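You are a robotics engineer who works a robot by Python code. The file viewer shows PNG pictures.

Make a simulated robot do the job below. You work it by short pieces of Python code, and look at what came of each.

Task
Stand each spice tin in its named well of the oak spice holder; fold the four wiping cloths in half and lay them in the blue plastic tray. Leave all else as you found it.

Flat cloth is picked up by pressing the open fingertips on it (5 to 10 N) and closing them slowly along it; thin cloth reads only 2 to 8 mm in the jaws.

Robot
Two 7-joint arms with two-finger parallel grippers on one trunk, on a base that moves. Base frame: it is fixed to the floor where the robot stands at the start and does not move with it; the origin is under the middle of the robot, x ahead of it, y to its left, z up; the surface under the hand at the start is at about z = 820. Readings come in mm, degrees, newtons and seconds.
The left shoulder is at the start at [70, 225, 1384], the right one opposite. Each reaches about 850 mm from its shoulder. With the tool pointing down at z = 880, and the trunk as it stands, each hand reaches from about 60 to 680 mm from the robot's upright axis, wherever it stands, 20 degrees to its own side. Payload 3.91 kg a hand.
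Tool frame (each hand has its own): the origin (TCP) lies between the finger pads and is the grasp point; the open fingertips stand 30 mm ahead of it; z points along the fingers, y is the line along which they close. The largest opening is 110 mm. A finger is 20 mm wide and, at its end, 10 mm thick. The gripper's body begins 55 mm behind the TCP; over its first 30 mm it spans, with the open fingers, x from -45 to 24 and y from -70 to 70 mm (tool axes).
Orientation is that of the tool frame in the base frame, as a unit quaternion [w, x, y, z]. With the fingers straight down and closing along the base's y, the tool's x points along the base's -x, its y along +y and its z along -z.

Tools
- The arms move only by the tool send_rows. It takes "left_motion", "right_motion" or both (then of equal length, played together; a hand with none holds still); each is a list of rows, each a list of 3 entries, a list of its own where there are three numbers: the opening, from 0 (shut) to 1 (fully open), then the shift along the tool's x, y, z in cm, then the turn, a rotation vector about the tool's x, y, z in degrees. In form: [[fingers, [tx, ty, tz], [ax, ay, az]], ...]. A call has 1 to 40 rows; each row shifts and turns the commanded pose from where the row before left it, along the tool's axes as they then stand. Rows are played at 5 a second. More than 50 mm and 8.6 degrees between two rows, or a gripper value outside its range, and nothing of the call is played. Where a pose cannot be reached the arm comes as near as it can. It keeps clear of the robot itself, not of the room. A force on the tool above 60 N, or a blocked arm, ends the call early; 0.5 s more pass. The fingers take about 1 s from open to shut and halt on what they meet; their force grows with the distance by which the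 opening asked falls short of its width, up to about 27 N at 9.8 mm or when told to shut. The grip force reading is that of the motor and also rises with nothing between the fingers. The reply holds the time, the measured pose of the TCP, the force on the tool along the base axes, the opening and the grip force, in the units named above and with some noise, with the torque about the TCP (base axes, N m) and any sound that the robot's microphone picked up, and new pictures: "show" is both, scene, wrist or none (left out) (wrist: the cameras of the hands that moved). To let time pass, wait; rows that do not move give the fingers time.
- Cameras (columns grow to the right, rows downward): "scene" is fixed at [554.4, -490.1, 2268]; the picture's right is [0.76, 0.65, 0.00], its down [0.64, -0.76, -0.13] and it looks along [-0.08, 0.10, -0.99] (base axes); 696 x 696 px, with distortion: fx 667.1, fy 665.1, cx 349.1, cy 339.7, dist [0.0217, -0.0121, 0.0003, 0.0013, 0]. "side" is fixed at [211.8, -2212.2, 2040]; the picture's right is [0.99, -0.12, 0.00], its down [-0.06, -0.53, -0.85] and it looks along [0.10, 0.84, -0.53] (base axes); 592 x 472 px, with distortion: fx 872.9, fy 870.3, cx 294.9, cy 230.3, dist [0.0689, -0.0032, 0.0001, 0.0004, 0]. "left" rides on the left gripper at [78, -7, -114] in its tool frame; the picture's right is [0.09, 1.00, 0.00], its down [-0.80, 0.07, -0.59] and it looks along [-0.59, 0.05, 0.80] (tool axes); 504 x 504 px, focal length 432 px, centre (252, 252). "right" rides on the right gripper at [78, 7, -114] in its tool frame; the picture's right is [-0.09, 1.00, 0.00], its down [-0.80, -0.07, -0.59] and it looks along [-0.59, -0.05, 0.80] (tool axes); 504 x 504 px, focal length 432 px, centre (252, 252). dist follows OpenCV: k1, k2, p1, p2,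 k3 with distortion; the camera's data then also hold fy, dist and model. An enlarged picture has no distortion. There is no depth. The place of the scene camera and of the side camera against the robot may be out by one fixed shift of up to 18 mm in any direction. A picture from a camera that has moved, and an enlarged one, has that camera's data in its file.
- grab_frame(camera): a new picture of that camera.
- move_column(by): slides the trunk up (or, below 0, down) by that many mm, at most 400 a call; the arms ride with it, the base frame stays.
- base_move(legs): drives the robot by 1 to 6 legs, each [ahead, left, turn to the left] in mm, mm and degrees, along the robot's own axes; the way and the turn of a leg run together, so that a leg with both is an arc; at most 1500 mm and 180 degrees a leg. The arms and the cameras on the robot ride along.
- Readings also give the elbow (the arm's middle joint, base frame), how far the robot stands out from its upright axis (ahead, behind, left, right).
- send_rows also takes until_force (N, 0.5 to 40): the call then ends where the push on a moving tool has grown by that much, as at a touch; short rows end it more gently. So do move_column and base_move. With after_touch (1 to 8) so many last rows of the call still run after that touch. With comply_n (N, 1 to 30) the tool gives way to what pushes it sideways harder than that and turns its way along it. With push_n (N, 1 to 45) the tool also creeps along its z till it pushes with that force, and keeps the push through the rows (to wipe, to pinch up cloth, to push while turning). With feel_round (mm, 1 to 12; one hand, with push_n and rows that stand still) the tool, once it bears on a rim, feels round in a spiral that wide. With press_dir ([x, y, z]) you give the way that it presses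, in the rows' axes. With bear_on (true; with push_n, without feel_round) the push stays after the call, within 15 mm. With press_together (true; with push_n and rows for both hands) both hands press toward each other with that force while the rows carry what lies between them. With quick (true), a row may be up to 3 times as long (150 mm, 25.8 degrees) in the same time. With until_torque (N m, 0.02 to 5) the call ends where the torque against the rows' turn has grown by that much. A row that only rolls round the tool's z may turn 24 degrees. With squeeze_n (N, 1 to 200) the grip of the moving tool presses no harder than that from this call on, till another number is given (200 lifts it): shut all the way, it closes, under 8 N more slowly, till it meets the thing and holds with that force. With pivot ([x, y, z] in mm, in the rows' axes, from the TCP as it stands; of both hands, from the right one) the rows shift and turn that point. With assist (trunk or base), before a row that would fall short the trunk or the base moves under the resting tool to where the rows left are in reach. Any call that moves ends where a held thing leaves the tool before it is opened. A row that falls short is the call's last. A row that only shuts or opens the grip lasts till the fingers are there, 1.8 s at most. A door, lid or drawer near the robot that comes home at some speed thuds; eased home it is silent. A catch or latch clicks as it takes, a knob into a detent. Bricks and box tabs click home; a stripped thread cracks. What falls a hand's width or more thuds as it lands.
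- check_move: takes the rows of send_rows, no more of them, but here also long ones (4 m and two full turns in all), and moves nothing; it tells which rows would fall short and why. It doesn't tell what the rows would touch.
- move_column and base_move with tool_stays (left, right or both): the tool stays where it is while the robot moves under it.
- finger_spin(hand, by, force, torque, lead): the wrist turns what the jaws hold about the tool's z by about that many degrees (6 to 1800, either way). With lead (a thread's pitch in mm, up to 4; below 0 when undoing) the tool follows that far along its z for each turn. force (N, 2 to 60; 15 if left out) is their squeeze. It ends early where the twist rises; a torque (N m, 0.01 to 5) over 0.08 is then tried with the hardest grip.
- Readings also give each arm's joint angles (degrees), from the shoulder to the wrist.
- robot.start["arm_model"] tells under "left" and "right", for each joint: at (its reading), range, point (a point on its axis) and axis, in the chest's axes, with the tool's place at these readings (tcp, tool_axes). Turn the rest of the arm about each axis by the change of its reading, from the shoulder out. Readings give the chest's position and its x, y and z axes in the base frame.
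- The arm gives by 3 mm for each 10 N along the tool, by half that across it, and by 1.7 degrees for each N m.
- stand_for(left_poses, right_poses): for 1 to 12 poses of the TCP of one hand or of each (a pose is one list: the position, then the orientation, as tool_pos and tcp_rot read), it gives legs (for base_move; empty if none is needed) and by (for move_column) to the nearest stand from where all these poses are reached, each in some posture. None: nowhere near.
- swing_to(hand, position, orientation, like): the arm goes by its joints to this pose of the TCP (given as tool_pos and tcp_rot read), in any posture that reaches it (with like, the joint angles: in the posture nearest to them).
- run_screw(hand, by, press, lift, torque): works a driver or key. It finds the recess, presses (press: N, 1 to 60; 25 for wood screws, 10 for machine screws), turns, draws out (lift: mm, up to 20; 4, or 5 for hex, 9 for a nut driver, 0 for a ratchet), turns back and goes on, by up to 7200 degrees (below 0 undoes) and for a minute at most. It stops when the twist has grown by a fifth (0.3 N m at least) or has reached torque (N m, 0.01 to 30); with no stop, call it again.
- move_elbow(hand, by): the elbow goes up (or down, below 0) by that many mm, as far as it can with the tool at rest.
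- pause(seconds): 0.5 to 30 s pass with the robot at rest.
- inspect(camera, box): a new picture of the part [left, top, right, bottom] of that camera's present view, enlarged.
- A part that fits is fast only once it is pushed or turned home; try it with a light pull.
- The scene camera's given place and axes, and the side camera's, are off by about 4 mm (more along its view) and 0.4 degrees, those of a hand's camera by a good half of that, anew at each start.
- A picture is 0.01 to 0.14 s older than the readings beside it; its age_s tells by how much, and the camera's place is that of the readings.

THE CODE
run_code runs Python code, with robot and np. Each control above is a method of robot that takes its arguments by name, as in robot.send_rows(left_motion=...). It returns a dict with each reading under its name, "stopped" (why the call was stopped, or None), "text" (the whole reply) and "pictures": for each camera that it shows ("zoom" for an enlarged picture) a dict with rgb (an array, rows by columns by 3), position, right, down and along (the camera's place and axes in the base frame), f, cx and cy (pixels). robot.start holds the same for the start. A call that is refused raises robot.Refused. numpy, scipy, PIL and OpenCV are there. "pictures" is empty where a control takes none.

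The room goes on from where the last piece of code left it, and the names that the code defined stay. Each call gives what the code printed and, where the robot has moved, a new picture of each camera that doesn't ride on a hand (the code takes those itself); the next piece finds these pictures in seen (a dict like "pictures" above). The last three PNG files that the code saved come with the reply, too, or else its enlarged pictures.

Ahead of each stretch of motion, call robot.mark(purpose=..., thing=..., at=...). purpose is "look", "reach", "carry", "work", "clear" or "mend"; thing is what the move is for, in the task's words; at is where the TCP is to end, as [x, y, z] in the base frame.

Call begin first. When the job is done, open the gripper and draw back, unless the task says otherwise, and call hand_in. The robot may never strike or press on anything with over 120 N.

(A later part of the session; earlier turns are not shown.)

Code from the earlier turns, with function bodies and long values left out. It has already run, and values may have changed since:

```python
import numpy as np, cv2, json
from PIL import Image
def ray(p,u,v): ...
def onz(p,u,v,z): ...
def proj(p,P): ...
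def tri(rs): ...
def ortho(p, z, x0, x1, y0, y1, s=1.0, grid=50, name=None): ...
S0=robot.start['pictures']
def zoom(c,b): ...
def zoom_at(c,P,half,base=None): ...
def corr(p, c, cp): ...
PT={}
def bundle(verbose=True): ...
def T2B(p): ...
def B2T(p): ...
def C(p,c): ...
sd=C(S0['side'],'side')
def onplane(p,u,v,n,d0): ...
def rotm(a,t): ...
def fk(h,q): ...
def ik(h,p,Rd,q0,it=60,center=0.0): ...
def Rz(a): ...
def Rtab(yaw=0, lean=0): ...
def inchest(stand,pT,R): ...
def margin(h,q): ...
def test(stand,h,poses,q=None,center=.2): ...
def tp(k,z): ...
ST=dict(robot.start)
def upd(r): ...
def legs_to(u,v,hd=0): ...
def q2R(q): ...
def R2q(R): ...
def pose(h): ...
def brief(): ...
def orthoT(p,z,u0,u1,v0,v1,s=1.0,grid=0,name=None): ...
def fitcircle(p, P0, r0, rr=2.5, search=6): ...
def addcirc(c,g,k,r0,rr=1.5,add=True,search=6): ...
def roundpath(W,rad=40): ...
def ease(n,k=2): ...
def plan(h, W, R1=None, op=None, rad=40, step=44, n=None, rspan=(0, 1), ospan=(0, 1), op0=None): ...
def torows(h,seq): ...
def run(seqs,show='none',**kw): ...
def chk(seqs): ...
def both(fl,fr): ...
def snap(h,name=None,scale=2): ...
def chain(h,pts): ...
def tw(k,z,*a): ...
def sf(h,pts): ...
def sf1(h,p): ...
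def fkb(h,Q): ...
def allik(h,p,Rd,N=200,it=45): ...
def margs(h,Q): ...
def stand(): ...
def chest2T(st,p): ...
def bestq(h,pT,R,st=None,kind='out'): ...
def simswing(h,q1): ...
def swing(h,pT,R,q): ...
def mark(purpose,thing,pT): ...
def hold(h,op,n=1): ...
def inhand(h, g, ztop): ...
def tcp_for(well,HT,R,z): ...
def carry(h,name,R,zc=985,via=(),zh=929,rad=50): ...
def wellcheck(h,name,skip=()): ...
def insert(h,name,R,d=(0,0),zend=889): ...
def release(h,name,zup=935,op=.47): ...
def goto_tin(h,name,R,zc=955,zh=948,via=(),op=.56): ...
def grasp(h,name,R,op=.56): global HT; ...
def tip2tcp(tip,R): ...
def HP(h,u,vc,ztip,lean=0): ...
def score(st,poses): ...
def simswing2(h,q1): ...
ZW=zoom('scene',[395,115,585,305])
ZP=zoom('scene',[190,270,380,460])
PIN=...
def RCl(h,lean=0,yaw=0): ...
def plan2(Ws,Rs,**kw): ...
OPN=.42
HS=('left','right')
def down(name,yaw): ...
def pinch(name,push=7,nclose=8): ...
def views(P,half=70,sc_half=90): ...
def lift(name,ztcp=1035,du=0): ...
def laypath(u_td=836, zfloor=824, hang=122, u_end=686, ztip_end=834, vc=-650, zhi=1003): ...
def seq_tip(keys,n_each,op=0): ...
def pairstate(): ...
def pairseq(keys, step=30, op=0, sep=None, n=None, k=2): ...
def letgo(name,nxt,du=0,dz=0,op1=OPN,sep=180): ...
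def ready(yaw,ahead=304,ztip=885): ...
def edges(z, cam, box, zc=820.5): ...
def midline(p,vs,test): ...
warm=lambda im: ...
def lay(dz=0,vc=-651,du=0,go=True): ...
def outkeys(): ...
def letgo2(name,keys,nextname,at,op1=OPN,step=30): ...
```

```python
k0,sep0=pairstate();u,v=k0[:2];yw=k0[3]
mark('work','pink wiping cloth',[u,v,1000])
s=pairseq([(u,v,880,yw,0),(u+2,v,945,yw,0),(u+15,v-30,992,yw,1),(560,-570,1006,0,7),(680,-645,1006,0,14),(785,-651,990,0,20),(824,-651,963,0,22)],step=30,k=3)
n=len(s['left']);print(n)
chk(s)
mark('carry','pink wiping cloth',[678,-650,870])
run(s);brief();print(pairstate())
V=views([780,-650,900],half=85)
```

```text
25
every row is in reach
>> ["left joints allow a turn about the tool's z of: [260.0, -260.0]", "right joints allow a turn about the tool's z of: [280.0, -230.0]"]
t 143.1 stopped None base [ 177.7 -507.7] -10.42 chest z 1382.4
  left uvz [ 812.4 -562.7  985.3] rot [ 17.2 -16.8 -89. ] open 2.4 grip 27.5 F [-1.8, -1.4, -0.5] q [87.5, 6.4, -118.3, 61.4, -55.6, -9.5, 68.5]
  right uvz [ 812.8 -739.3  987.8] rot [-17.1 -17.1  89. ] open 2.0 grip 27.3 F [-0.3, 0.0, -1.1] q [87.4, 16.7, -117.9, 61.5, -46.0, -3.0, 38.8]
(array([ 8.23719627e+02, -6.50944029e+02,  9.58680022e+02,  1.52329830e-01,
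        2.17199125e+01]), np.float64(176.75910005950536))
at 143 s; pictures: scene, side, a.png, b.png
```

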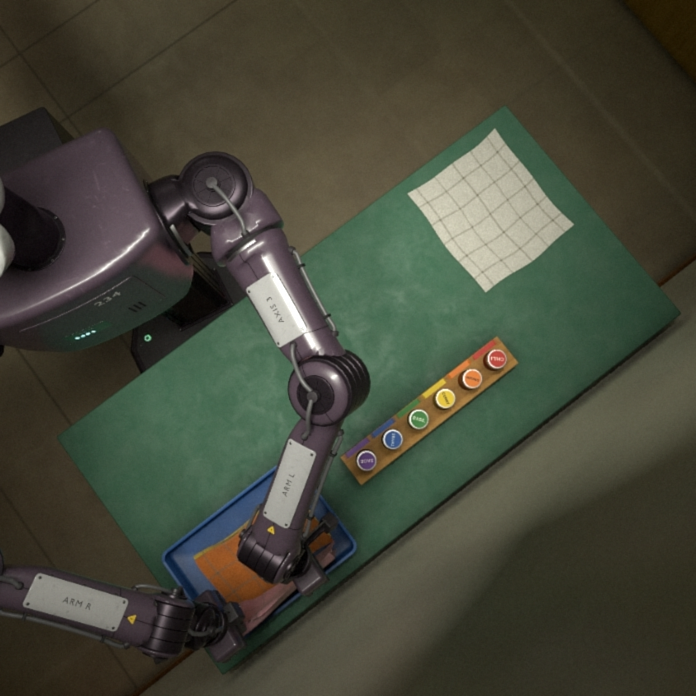

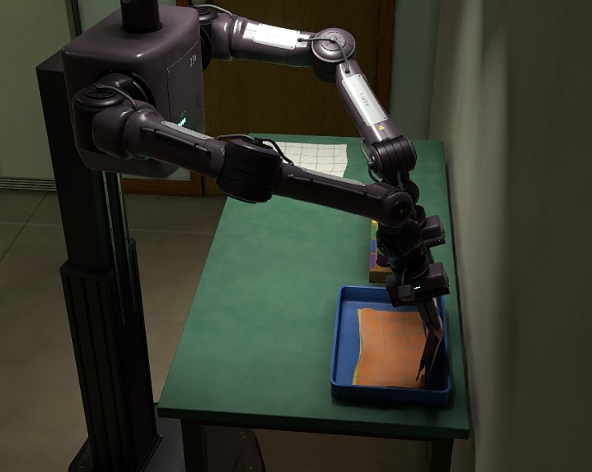

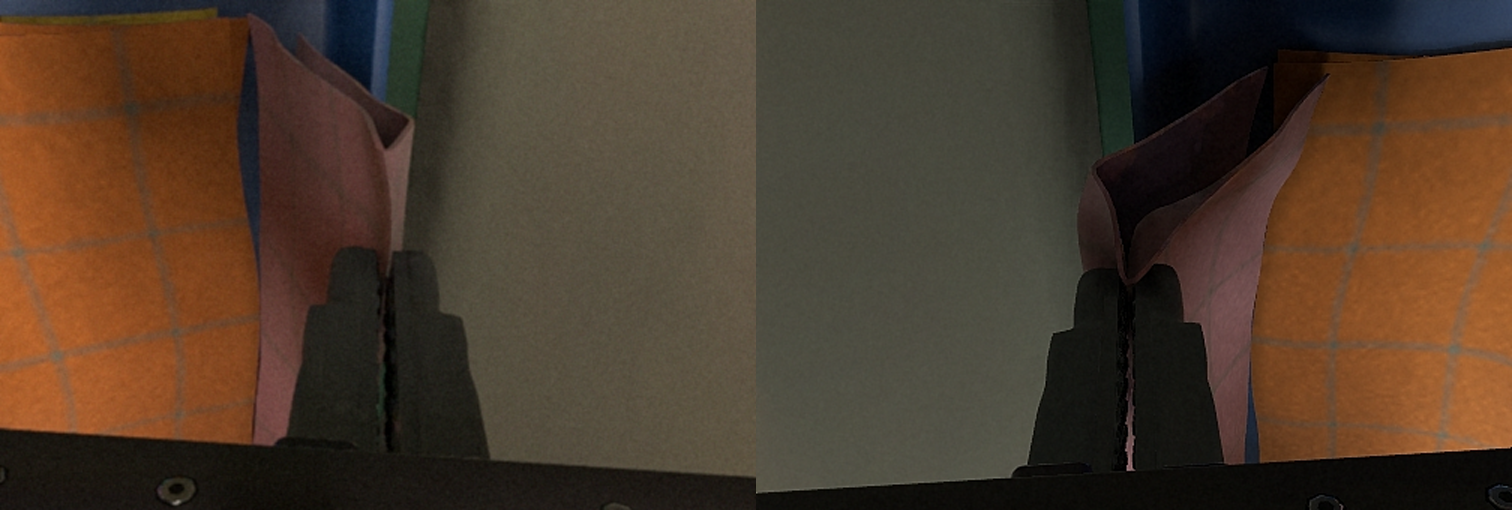

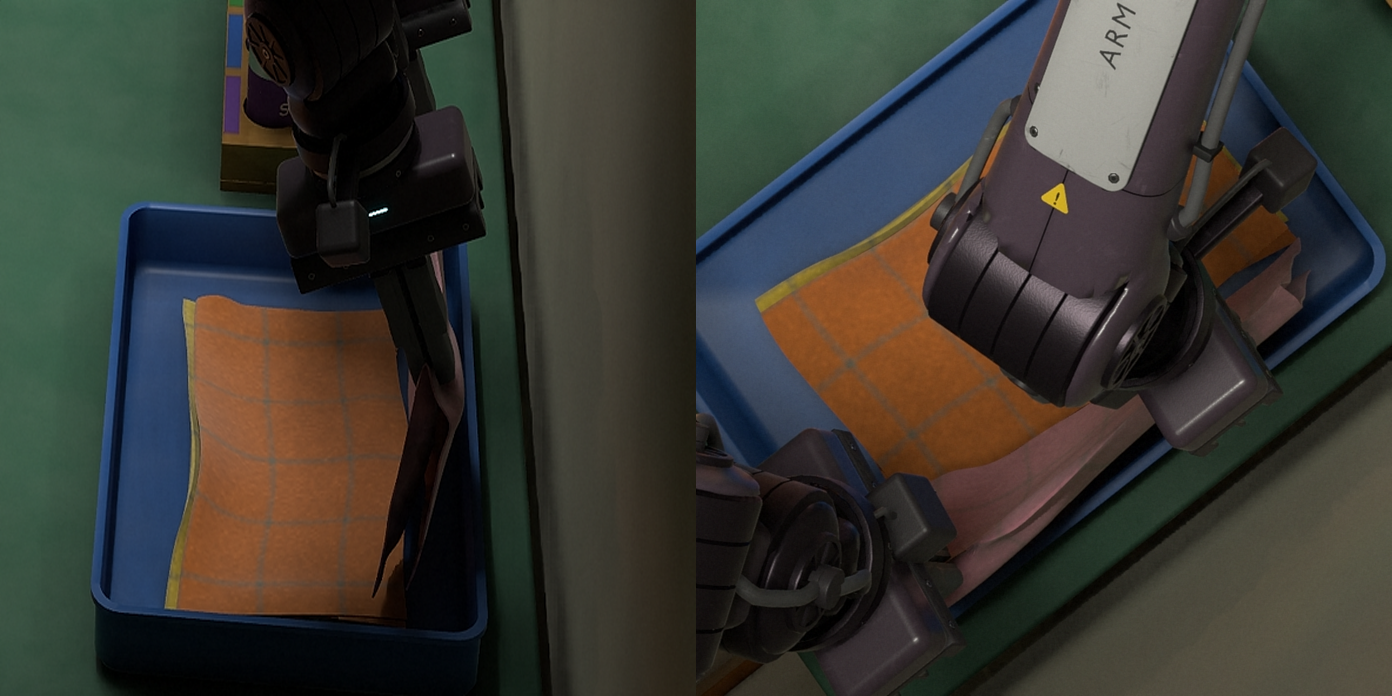

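```python
def sidepx(z,b): return b[0]*z['rgb'].shape[1]/696,b[1]*z['rgb'].shape[0]/696
zs_=zoom_at('side',T2B([810,-770,880]),48,sd);Image.fromarray((255*(cv2.resize(zs_['rgb'],None,fx=2,fy=2,interpolation=cv2.INTER_CUBIC)/255.)**.6).astype(np.uint8)).save('a.png')
for a,b in(((1329,73),(374,597)),((1267,67),(406,593)),((1128,286),(428,367))):
    X,e=tri([ray(C(V[1],'right'),(a[0]-756)/1.5,a[1]/1.5),ray(C(V[2],'side'),*sidepx(V[2],b))]);print(B2T(X).round(1),np.round(e,1))
for zz in(826,832,840): print(zz,B2T(onz(C(V[1],'right'),(1329-756)/1.5,73/1.5,zz)).round(1),B2T(onz(C(V[2],'side'),*sidepx(V[2],(374,597)),zz)).round(1))
zr=zoom('right',[170,10,420,260]);Image.fromarray((255*(cv2.resize(zr['rgb'],None,fx=2,fy=2,interpolation=cv2.INTER_CUBIC)/255.)**.6).astype(np.uint8)).save('b.png')
```

```text
[ 794.8 -766.   837.7] [0.6 0.6]
[ 814.4 -769.7  845.4] [0.2 0.2]
[ 818.7 -748.   969.1] [0.3 0.3]
826 [ 795.7 -763.6  826. ] [ 796.5 -752.8  826. ]
832 [ 794.9 -764.9  832. ] [ 795.9 -759.5  832. ]
840 [ 793.9 -766.6  840. ] [ 795.3 -768.5  840. ]
at 143 s; pictures: a.png, b.png
```

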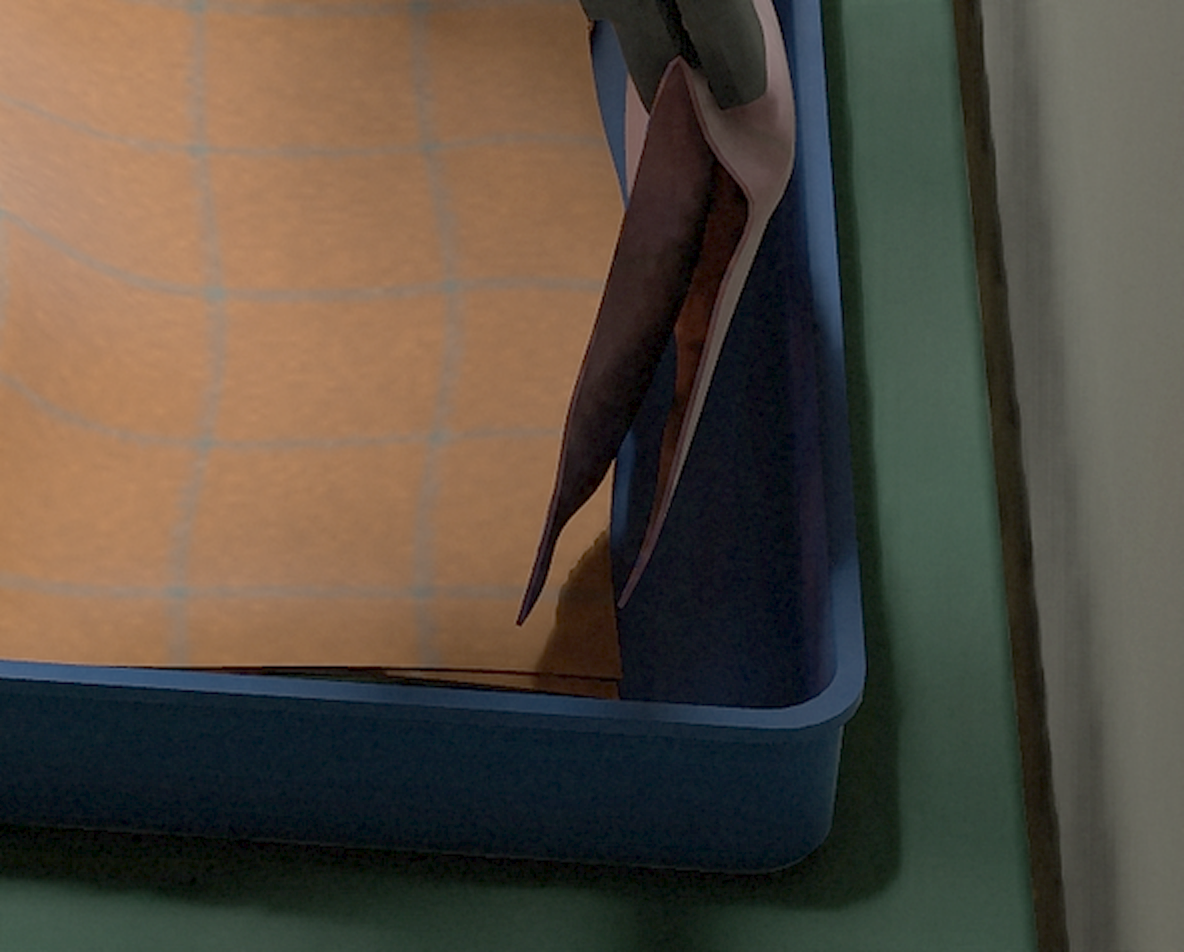

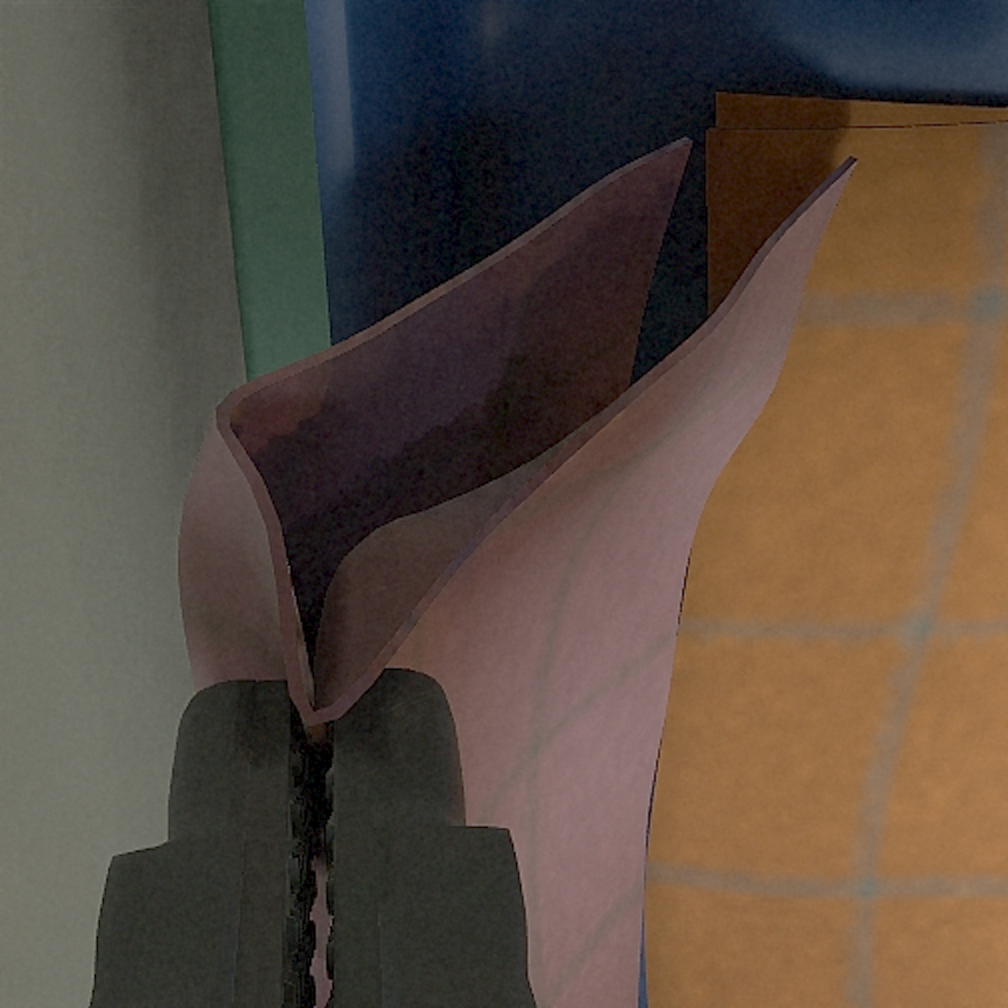

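```python
s=pairseq([(839,-651,957,3,30),(832,-651,947,3,31),(808,-651,941,2,31),(786,-651,929,1,31)],step=11,k=2,sep=177.5)
print(len(s['left']));chk(s);run(s);brief();print(pairstate())
V=views([780,-650,880],half=85)
```

```text
10
every row is in reach
>> ["left joints allow a turn about the tool's z of: [270.0, -260.0]", "right joints allow a turn about the tool's z of: [270.0, -230.0]"]
t 145.5 stopped None base [ 177.7 -507.7] -10.42 chest z 1384.5
  left uvz [ 768.5 -562.5  953.9] rot [ 24.4 -24.3 -86.5] open 2.4 grip 26.9 F [-0.7, -4.3, -1.3] q [84.1, 8.8, -120.8, 74.4, -51.4, -28.3, 77.9]
  right uvz [ 771.2 -740.1  954.9] rot [-24.4 -24.6  88.5] open 2.0 grip 27.4 F [0.4, 1.8, -2.1] q [84.4, 26.1, -121.1, 78.2, -32.2, -19.4, 38.8]
(array([ 7.85357603e+02, -6.51099526e+02,  9.28726101e+02,  8.60563303e-01,
        3.11500007e+01]), np.float64(177.55147331138056))
at 146 s; pictures: scene, side, a.png, b.png
```

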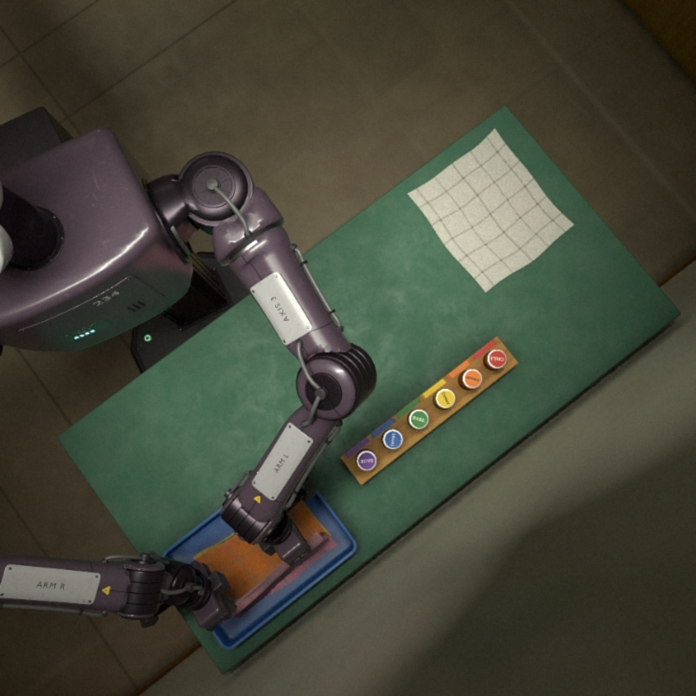

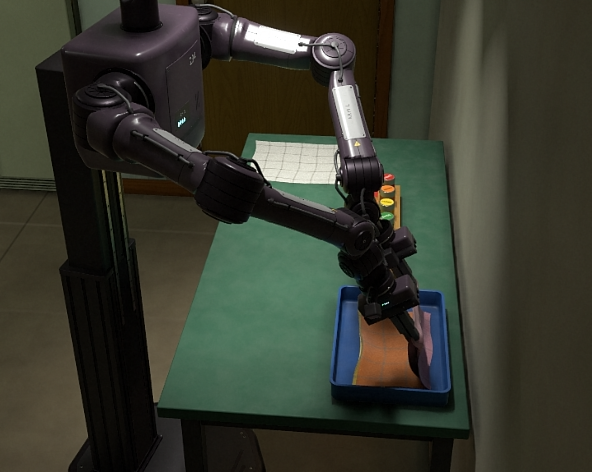

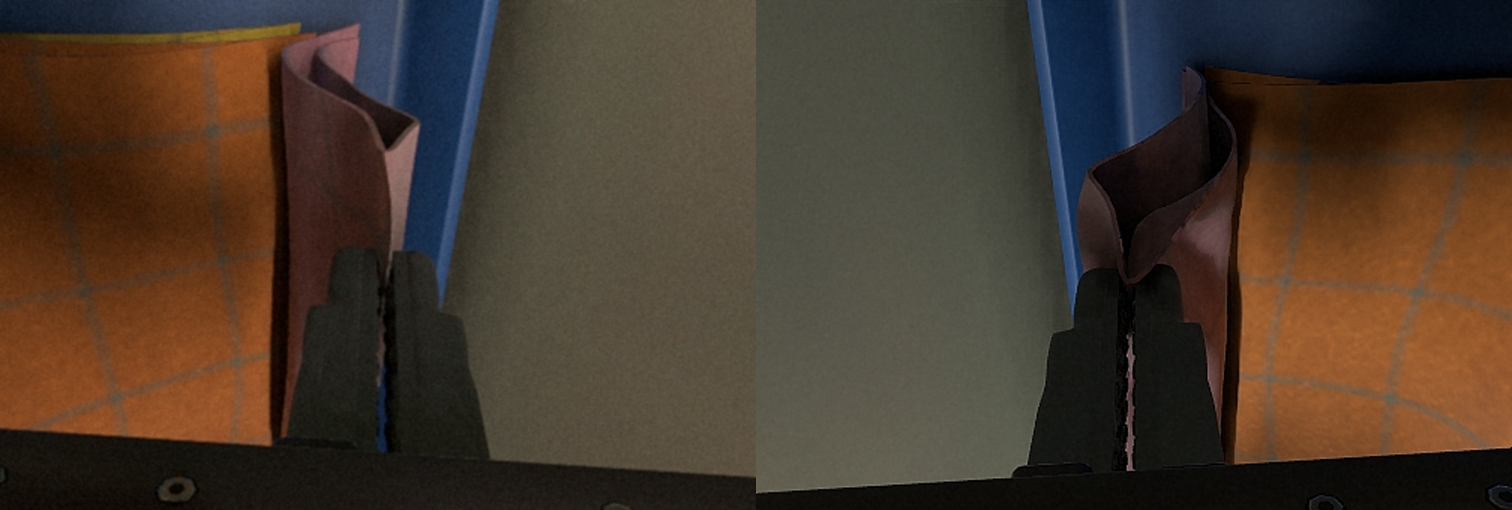

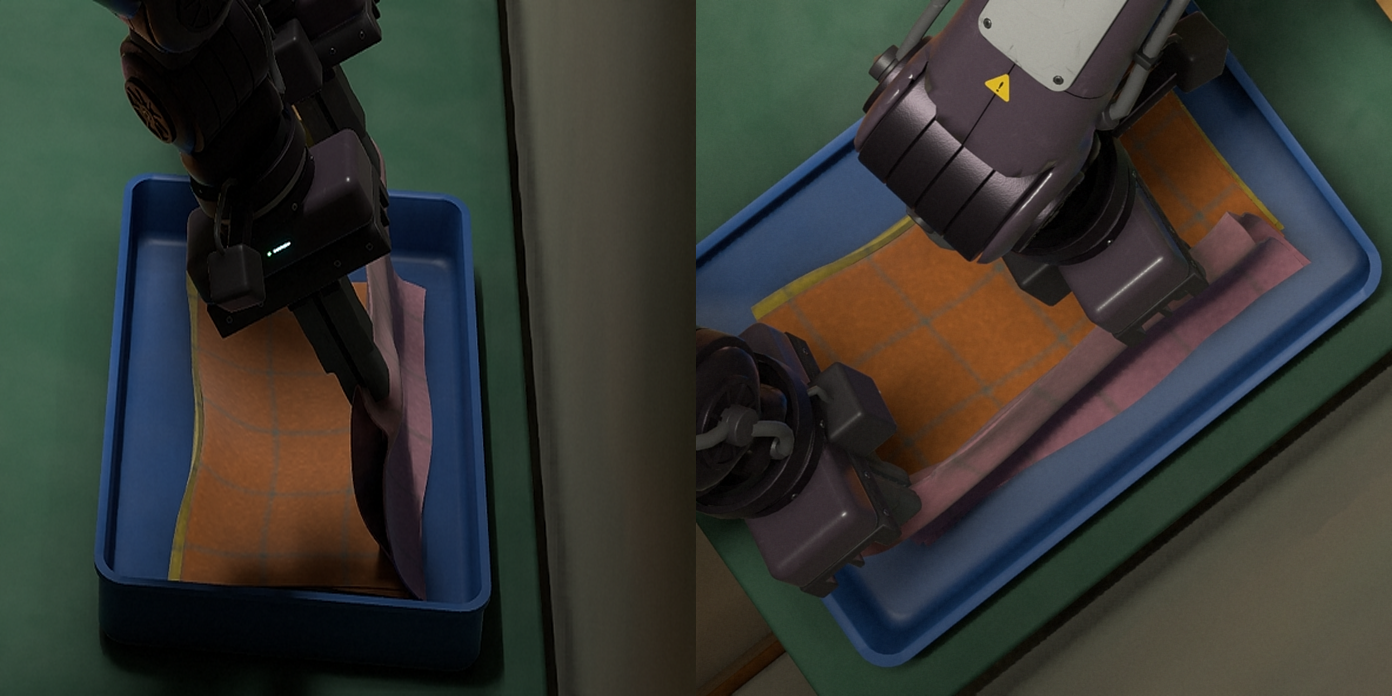

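```python
s=pairseq([(765,-651,912,0.5,32),(736,-651,888,0,34),(709,-651,861,0,38),(696,-651,845,0,40)],step=18,k=2)
print(len(s['left']));chk(s);run(s);brief();print(pairstate())
V=views([730,-650,850],half=85)
```

```text
9
every row is in reach
>> ["left joints allow a turn about the tool's z of: [270.0, -260.0]", "right joints allow a turn about the tool's z of: [270.0, -220.0]"]
t 147.8 stopped None base [ 177.7 -507.7] -10.42 chest z 1383.9
  left uvz [ 676.3 -562.2  867.9] rot [ 31.2 -31.  -86.3] open 2.4 grip 26.6 F [0.0, -3.2, -2.2] q [71.5, 5.1, -127.3, 78.6, -44.4, -51.0, 83.4]
  right uvz [ 676.2 -740.2  867.8] rot [-30.9 -31.4  85.8] open 2.0 grip 27.4 F [0.7, 1.7, -0.9] q [69.1, 34.6, -125.2, 88.2, -4.4, -38.3, 24.1]
(array([ 6.95428288e+02, -6.51127402e+02,  8.44794666e+02, -2.67907195e-02,
        3.97792552e+01]), np.float64(177.93228559451214))
at 148 s; pictures: scene, side, a.png, b.png
```

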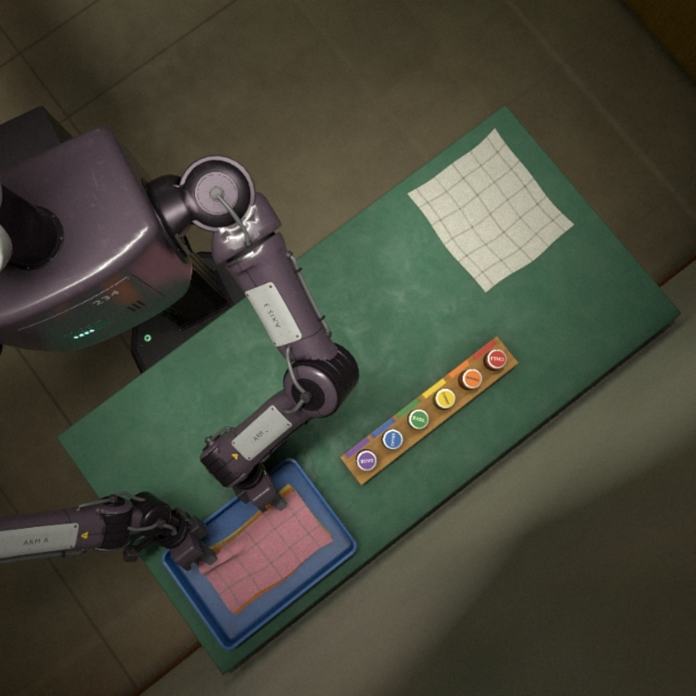

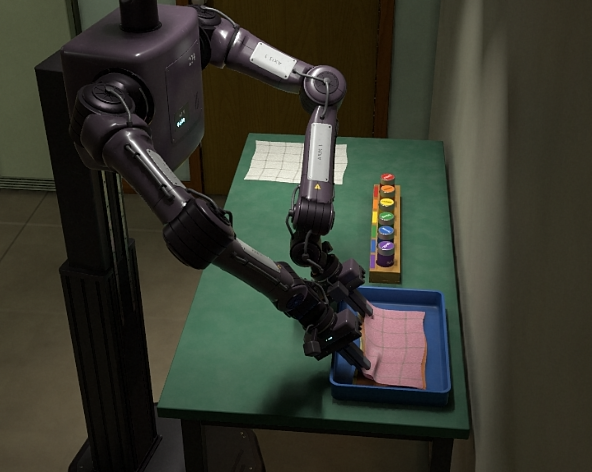

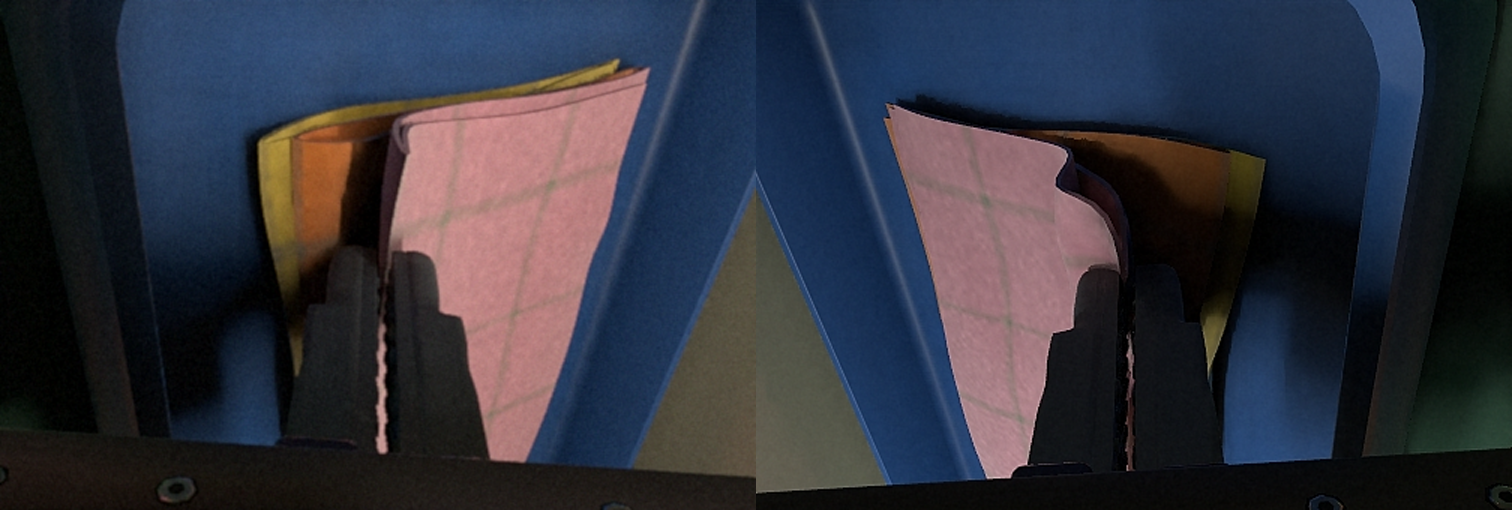

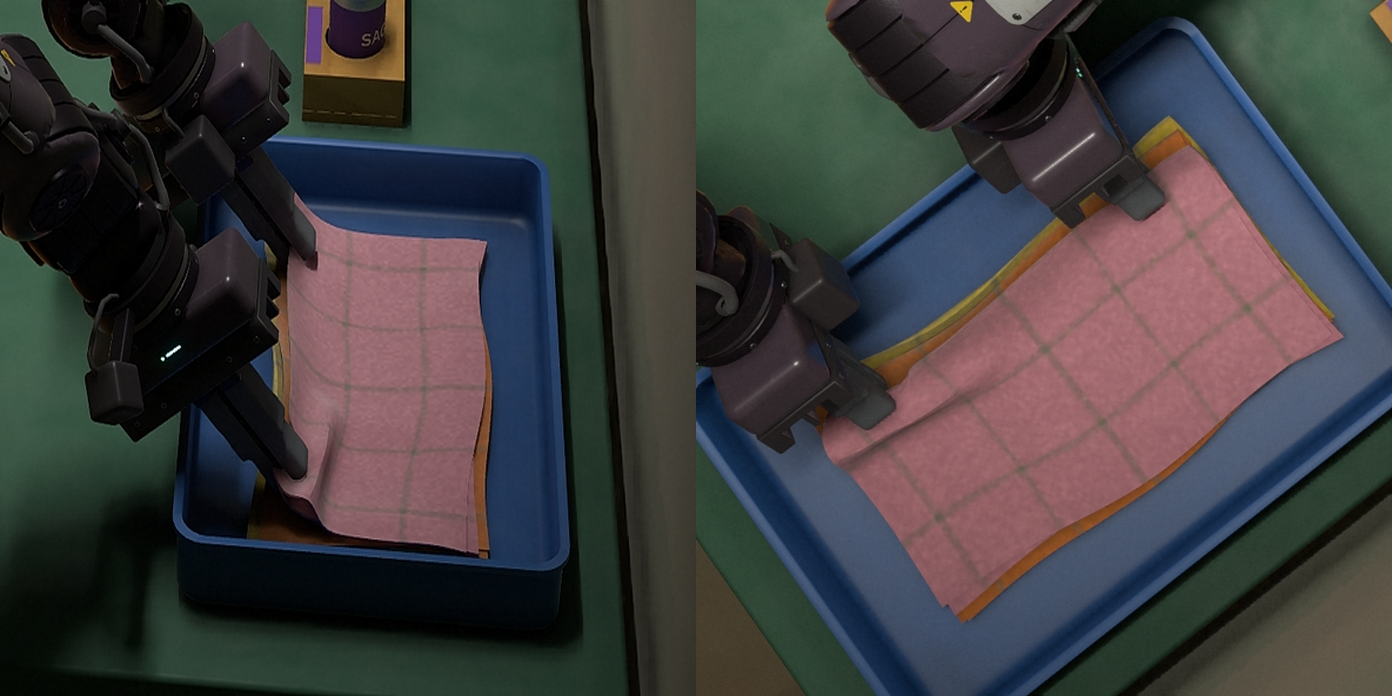

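```python
print(midline(C(ZW,'scene'),[300,275,250],lambda im: (im[:,0]>im[:,1]*.9)&(im[:,0]>110)))
print(midline(C(S0['scene'],'scene'),[70,80],lambda im: (im[:,0]>im[:,1]*.9)&(im[:,0]>80)))
u,v,hd,_=stand();p=np.array([u,v,0])+Rz(hd)@[293,165,0]
letgo2('pink',[(600,-615,922,-2,24),(p[0],p[1],885,hd-1.2,0)],'white',[463,185,851])
V=views([745,-650,830],half=80,sc_half=100)
orthoT(C(V[3],'scene'),832,610,880,-835,-465,s=2.5,grid=20,name='a.png');
```

```text
[(300, np.float64(507.75), np.float64(360.25), np.float64(434.0)), (275, np.float64(507.75), np.float64(355.25), np.float64(431.5)), (250, np.float64(511.0), np.float64(346.25), np.float64(428.625))]
[(70, np.float64(601.25), np.float64(319.0), np.float64(460.125)), (80, np.float64(601.0), np.float64(319.75), np.float64(460.375))]
>> ["left joints allow a turn about the tool's z of: [270.0, -260.0]", "right joints allow a turn about the tool's z of: [270.0, -220.0]"]
open 16.3 16.3
16
every row is in reach
>> ["left joints allow a turn about the tool's z of: [220.0, -120.0]", "right joints allow a turn about the tool's z of: [80.0, -180.0]"]
t 154.0 stopped None base [ 177.7 -507.7] -10.42 chest z 1384.4
  left uvz [ 513.9 -311.2  916.7] rot [-0.000e+00  1.000e-01 -1.017e+02] open 46.6 grip 0.0 F [0.6, -0.1, -1.9] q [77.5, 62.6, -123.0, 120.2, -52.5, -25.9, 49.2]
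  right uvz [ 478.  -487.4  915.2] rot [-0.1 -0.  78.4] open 46.2 grip 0.0 F [-0.1, -0.1, -1.5] q [67.3, -1.8, -108.7, 90.7, -72.3, -23.1, 93.9]
(array([ 4.95987578e+02, -3.99265485e+02,  8.85950060e+02, -1.14866053e+01,
        1.15304459e-05]), np.float64(179.87057359136767))
at 154 s; pictures: scene, side, b.png, a.png
```

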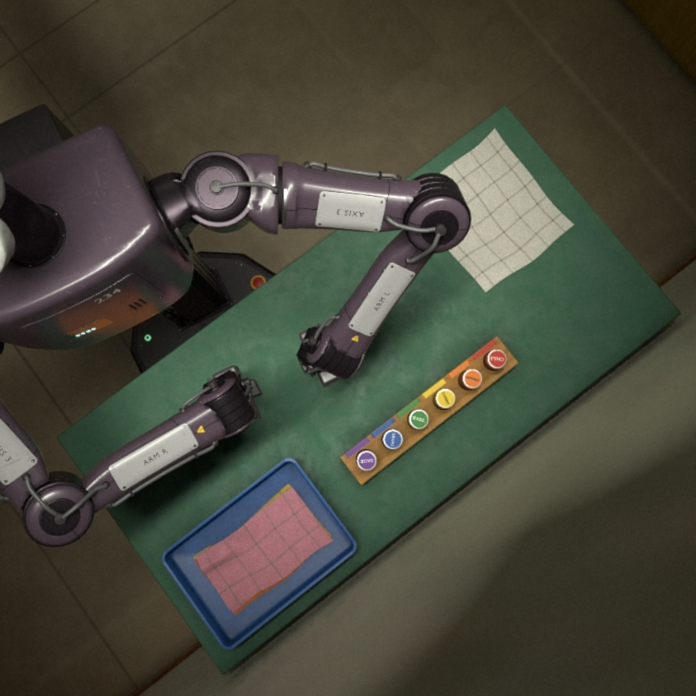

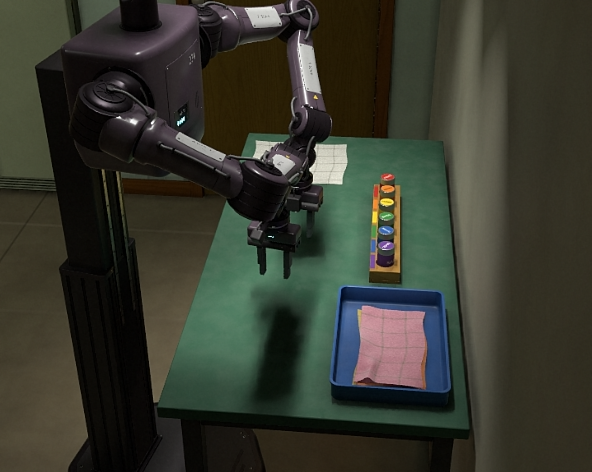

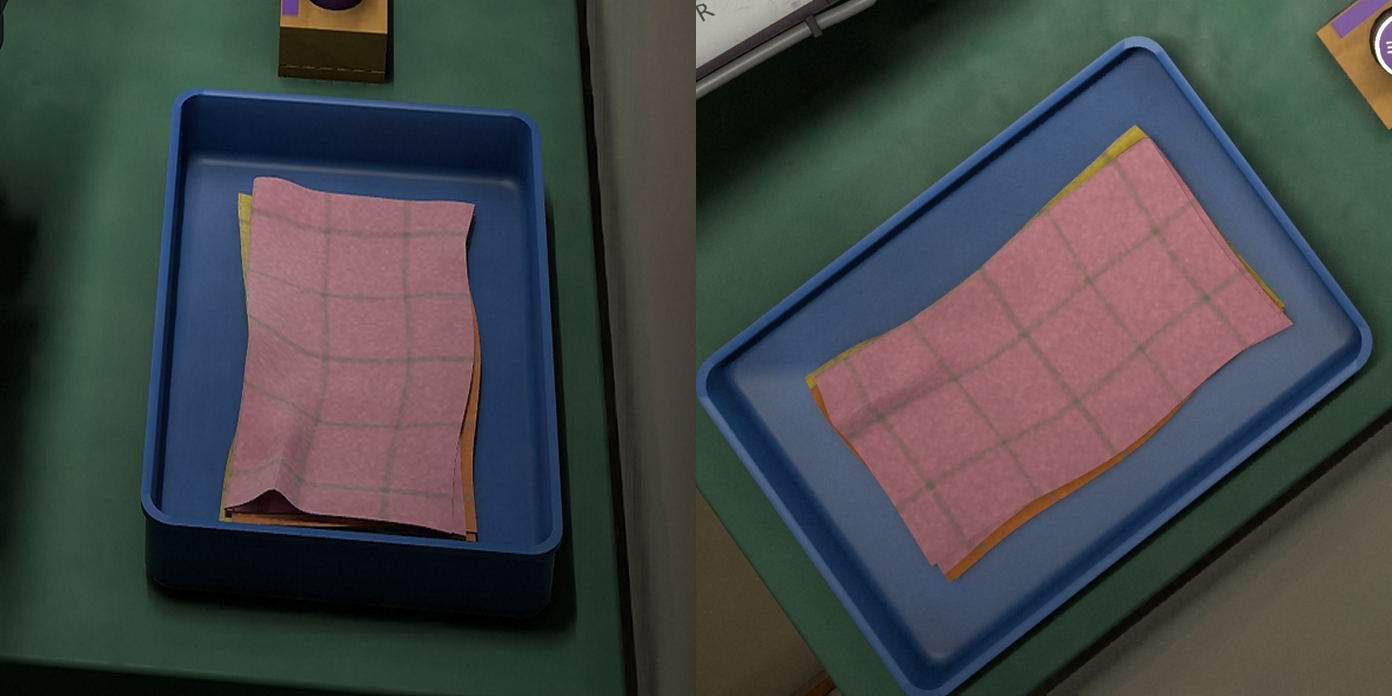

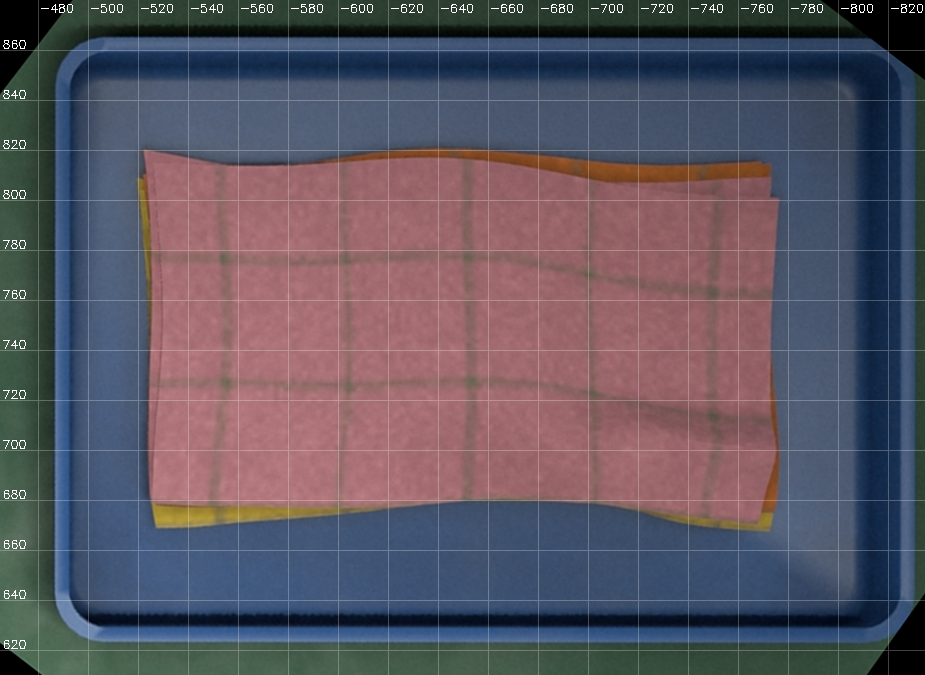

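```python
X,e=tri([ray(C(V[2],'side'),*sidepx(V[2],(250,316))),ray(C(V[3],'scene'),981-696,265)]);print('fold mid',B2T(X).round(1),e)
X,e=tri([ray(C(V[2],'side'),*sidepx(V[2],(325,357))),ray(C(V[3],'scene'),1025-696,332)]);print('stripe',B2T(X).round(1),e)
r=upd(robot.base_move(legs=legs_to(168,18,0)));brief();print(pairstate())
gl=snap('left');gr=snap('right')
Image.fromarray(np.hstack([orthoT(C(gl,'left'),820.5,310,620,50,330,s=2.5,grid=20),orthoT(C(gr,'right'),820.5,310,620,50,330,s=2.5,grid=20)])).save('b.png')
orthoT(C(ZW,'scene'),820.5,310,620,50,330,s=2.5,grid=20,name='a.png');
```

```text
fold mid [ 679.9 -647.3  846.1] [0.8449753877656261, 0.8449753877654358]
stripe [ 727.1 -653.2  828.8] [0.09055515487163357, 0.09055515487185876]
t 157.4 stopped None base [169.9  18.3] 0.18 chest z 1384.4
  left uvz [462.3 273.8 917. ] rot [ -0.1  -0.  -91.1] open 46.6 grip 0.0 F [1.2, 0.5, -1.8] q [77.6, 62.3, -122.9, 120.3, -52.8, -25.9, 49.6]
  right uvz [458.7  93.9 915. ] rot [-0.3  0.1 89. ] open 46.2 grip 0.0 F [-0.2, -0.7, -1.4] q [67.4, -1.5, -108.8, 90.9, -72.2, -23.2, 93.8]
(array([ 4.60480592e+02,  1.83775942e+02,  8.86000180e+02, -1.10998486e+00,
        1.64819013e-02]), np.float64(180.0963042166644))
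at 157 s; pictures: scene, side, b.png, a.png
```

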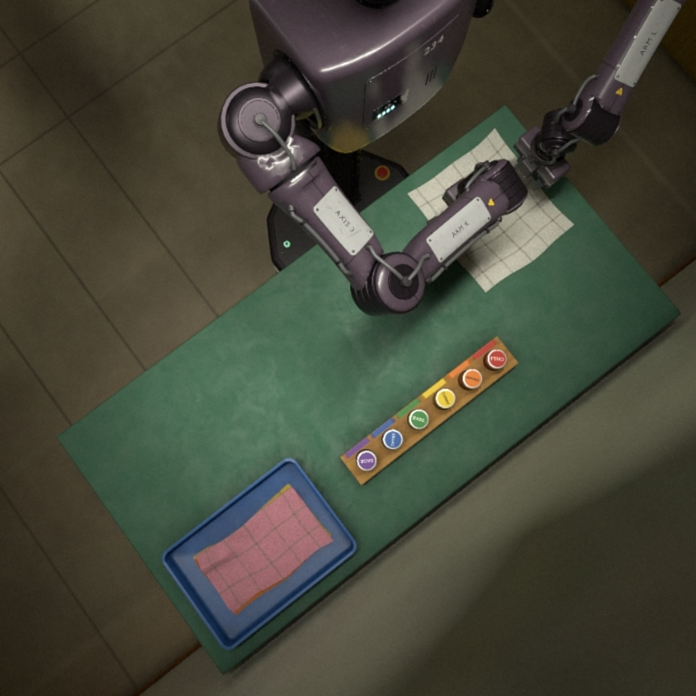

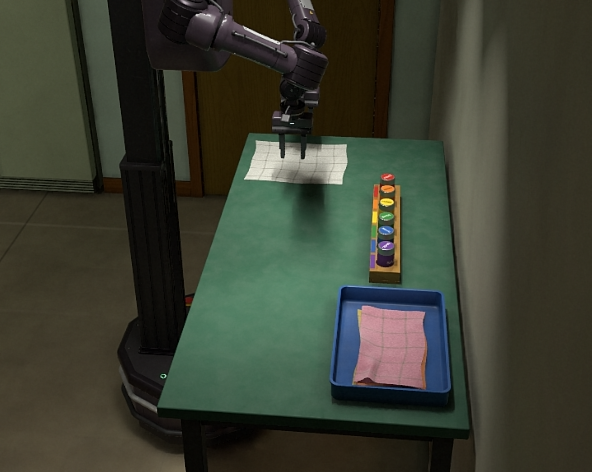

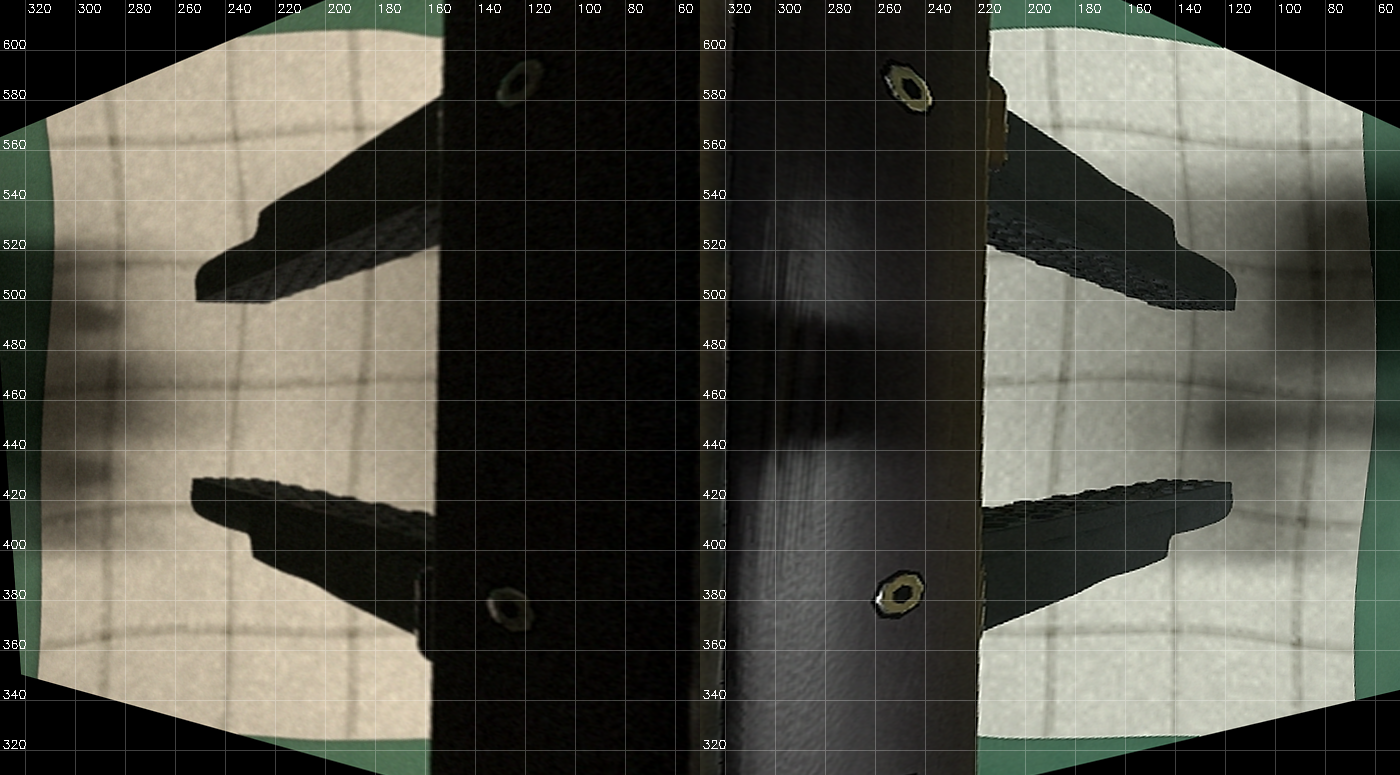

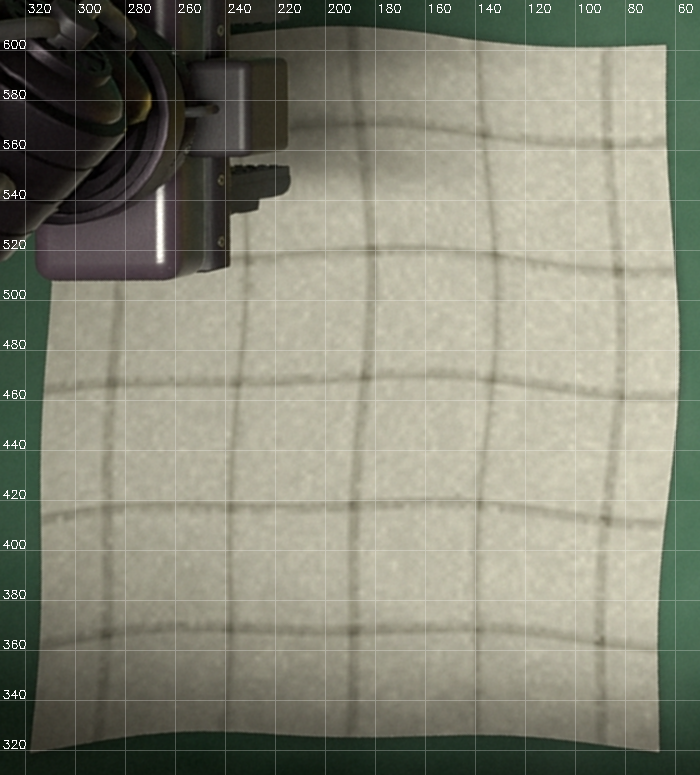

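```python
PIN['white']={'left':(463.5,276),'right':(462,96)}
s=pairseq([(462.7,186,850,-.5,0),(462.7,186,824.5,-.5,0)],step=26,op=OPN,sep=180)
t={h:s[h]+[(0,s[h][-1][1]+[0,0,dz],s[h][-1][2]) for dz in(45,90,135,180)] for h in HS};chk(t)
# level both hands to the same height
down('white',-.5)
pinch('white')
V=views([461,186,850])
```

```text
every row is in reach
>> ["left joints allow a turn about the tool's z of: [220.0, -140.0]", "right joints allow a turn about the tool's z of: [260.0, -130.0]"]
t 158.6 stopped None base [172.3  19.7] -0.02 chest z 1384.4
  left uvz [463.6 274.4 854.5] rot [ -0.3   0.2 -90.6] open 46.6 grip 0.0 F [2.0, 0.6, -0.5] q [69.0, 56.7, -124.0, 109.5, -42.8, -26.3, 44.2]
  right uvz [461.8  95.3 854.2] rot [-0.1 -0.3 89.4] open 46.2 grip 0.1 F [-0.6, -1.8, -1.8] q [61.7, -3.8, -113.7, 80.3, -63.7, -24.7, 85.1]
["left joints allow a turn about the tool's z of: [220.0, -140.0]", "right joints allow a turn about the tool's z of: [250.0, -120.0]"]
t 167.4 stopped None base [172.3  19.7] -0.02 chest z 1384.5
  left uvz [463.8 274.3 851.4] rot [  0.   -0.1 -90.6] open 2.4 grip 9.9 F [1.9, -0.6, 7.0] q [68.2, 56.7, -123.5, 108.9, -42.0, -26.4, 43.4]
  right uvz [461.3  95.4 851.5] rot [ 0.1  0.3 89.4] open 2.7 grip 9.4 F [-3.1, -2.4, 7.1] q [61.1, -4.2, -113.5, 79.1, -63.8, -24.2, 84.2]
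at 167 s; pictures: scene, side, a.png, b.png
```

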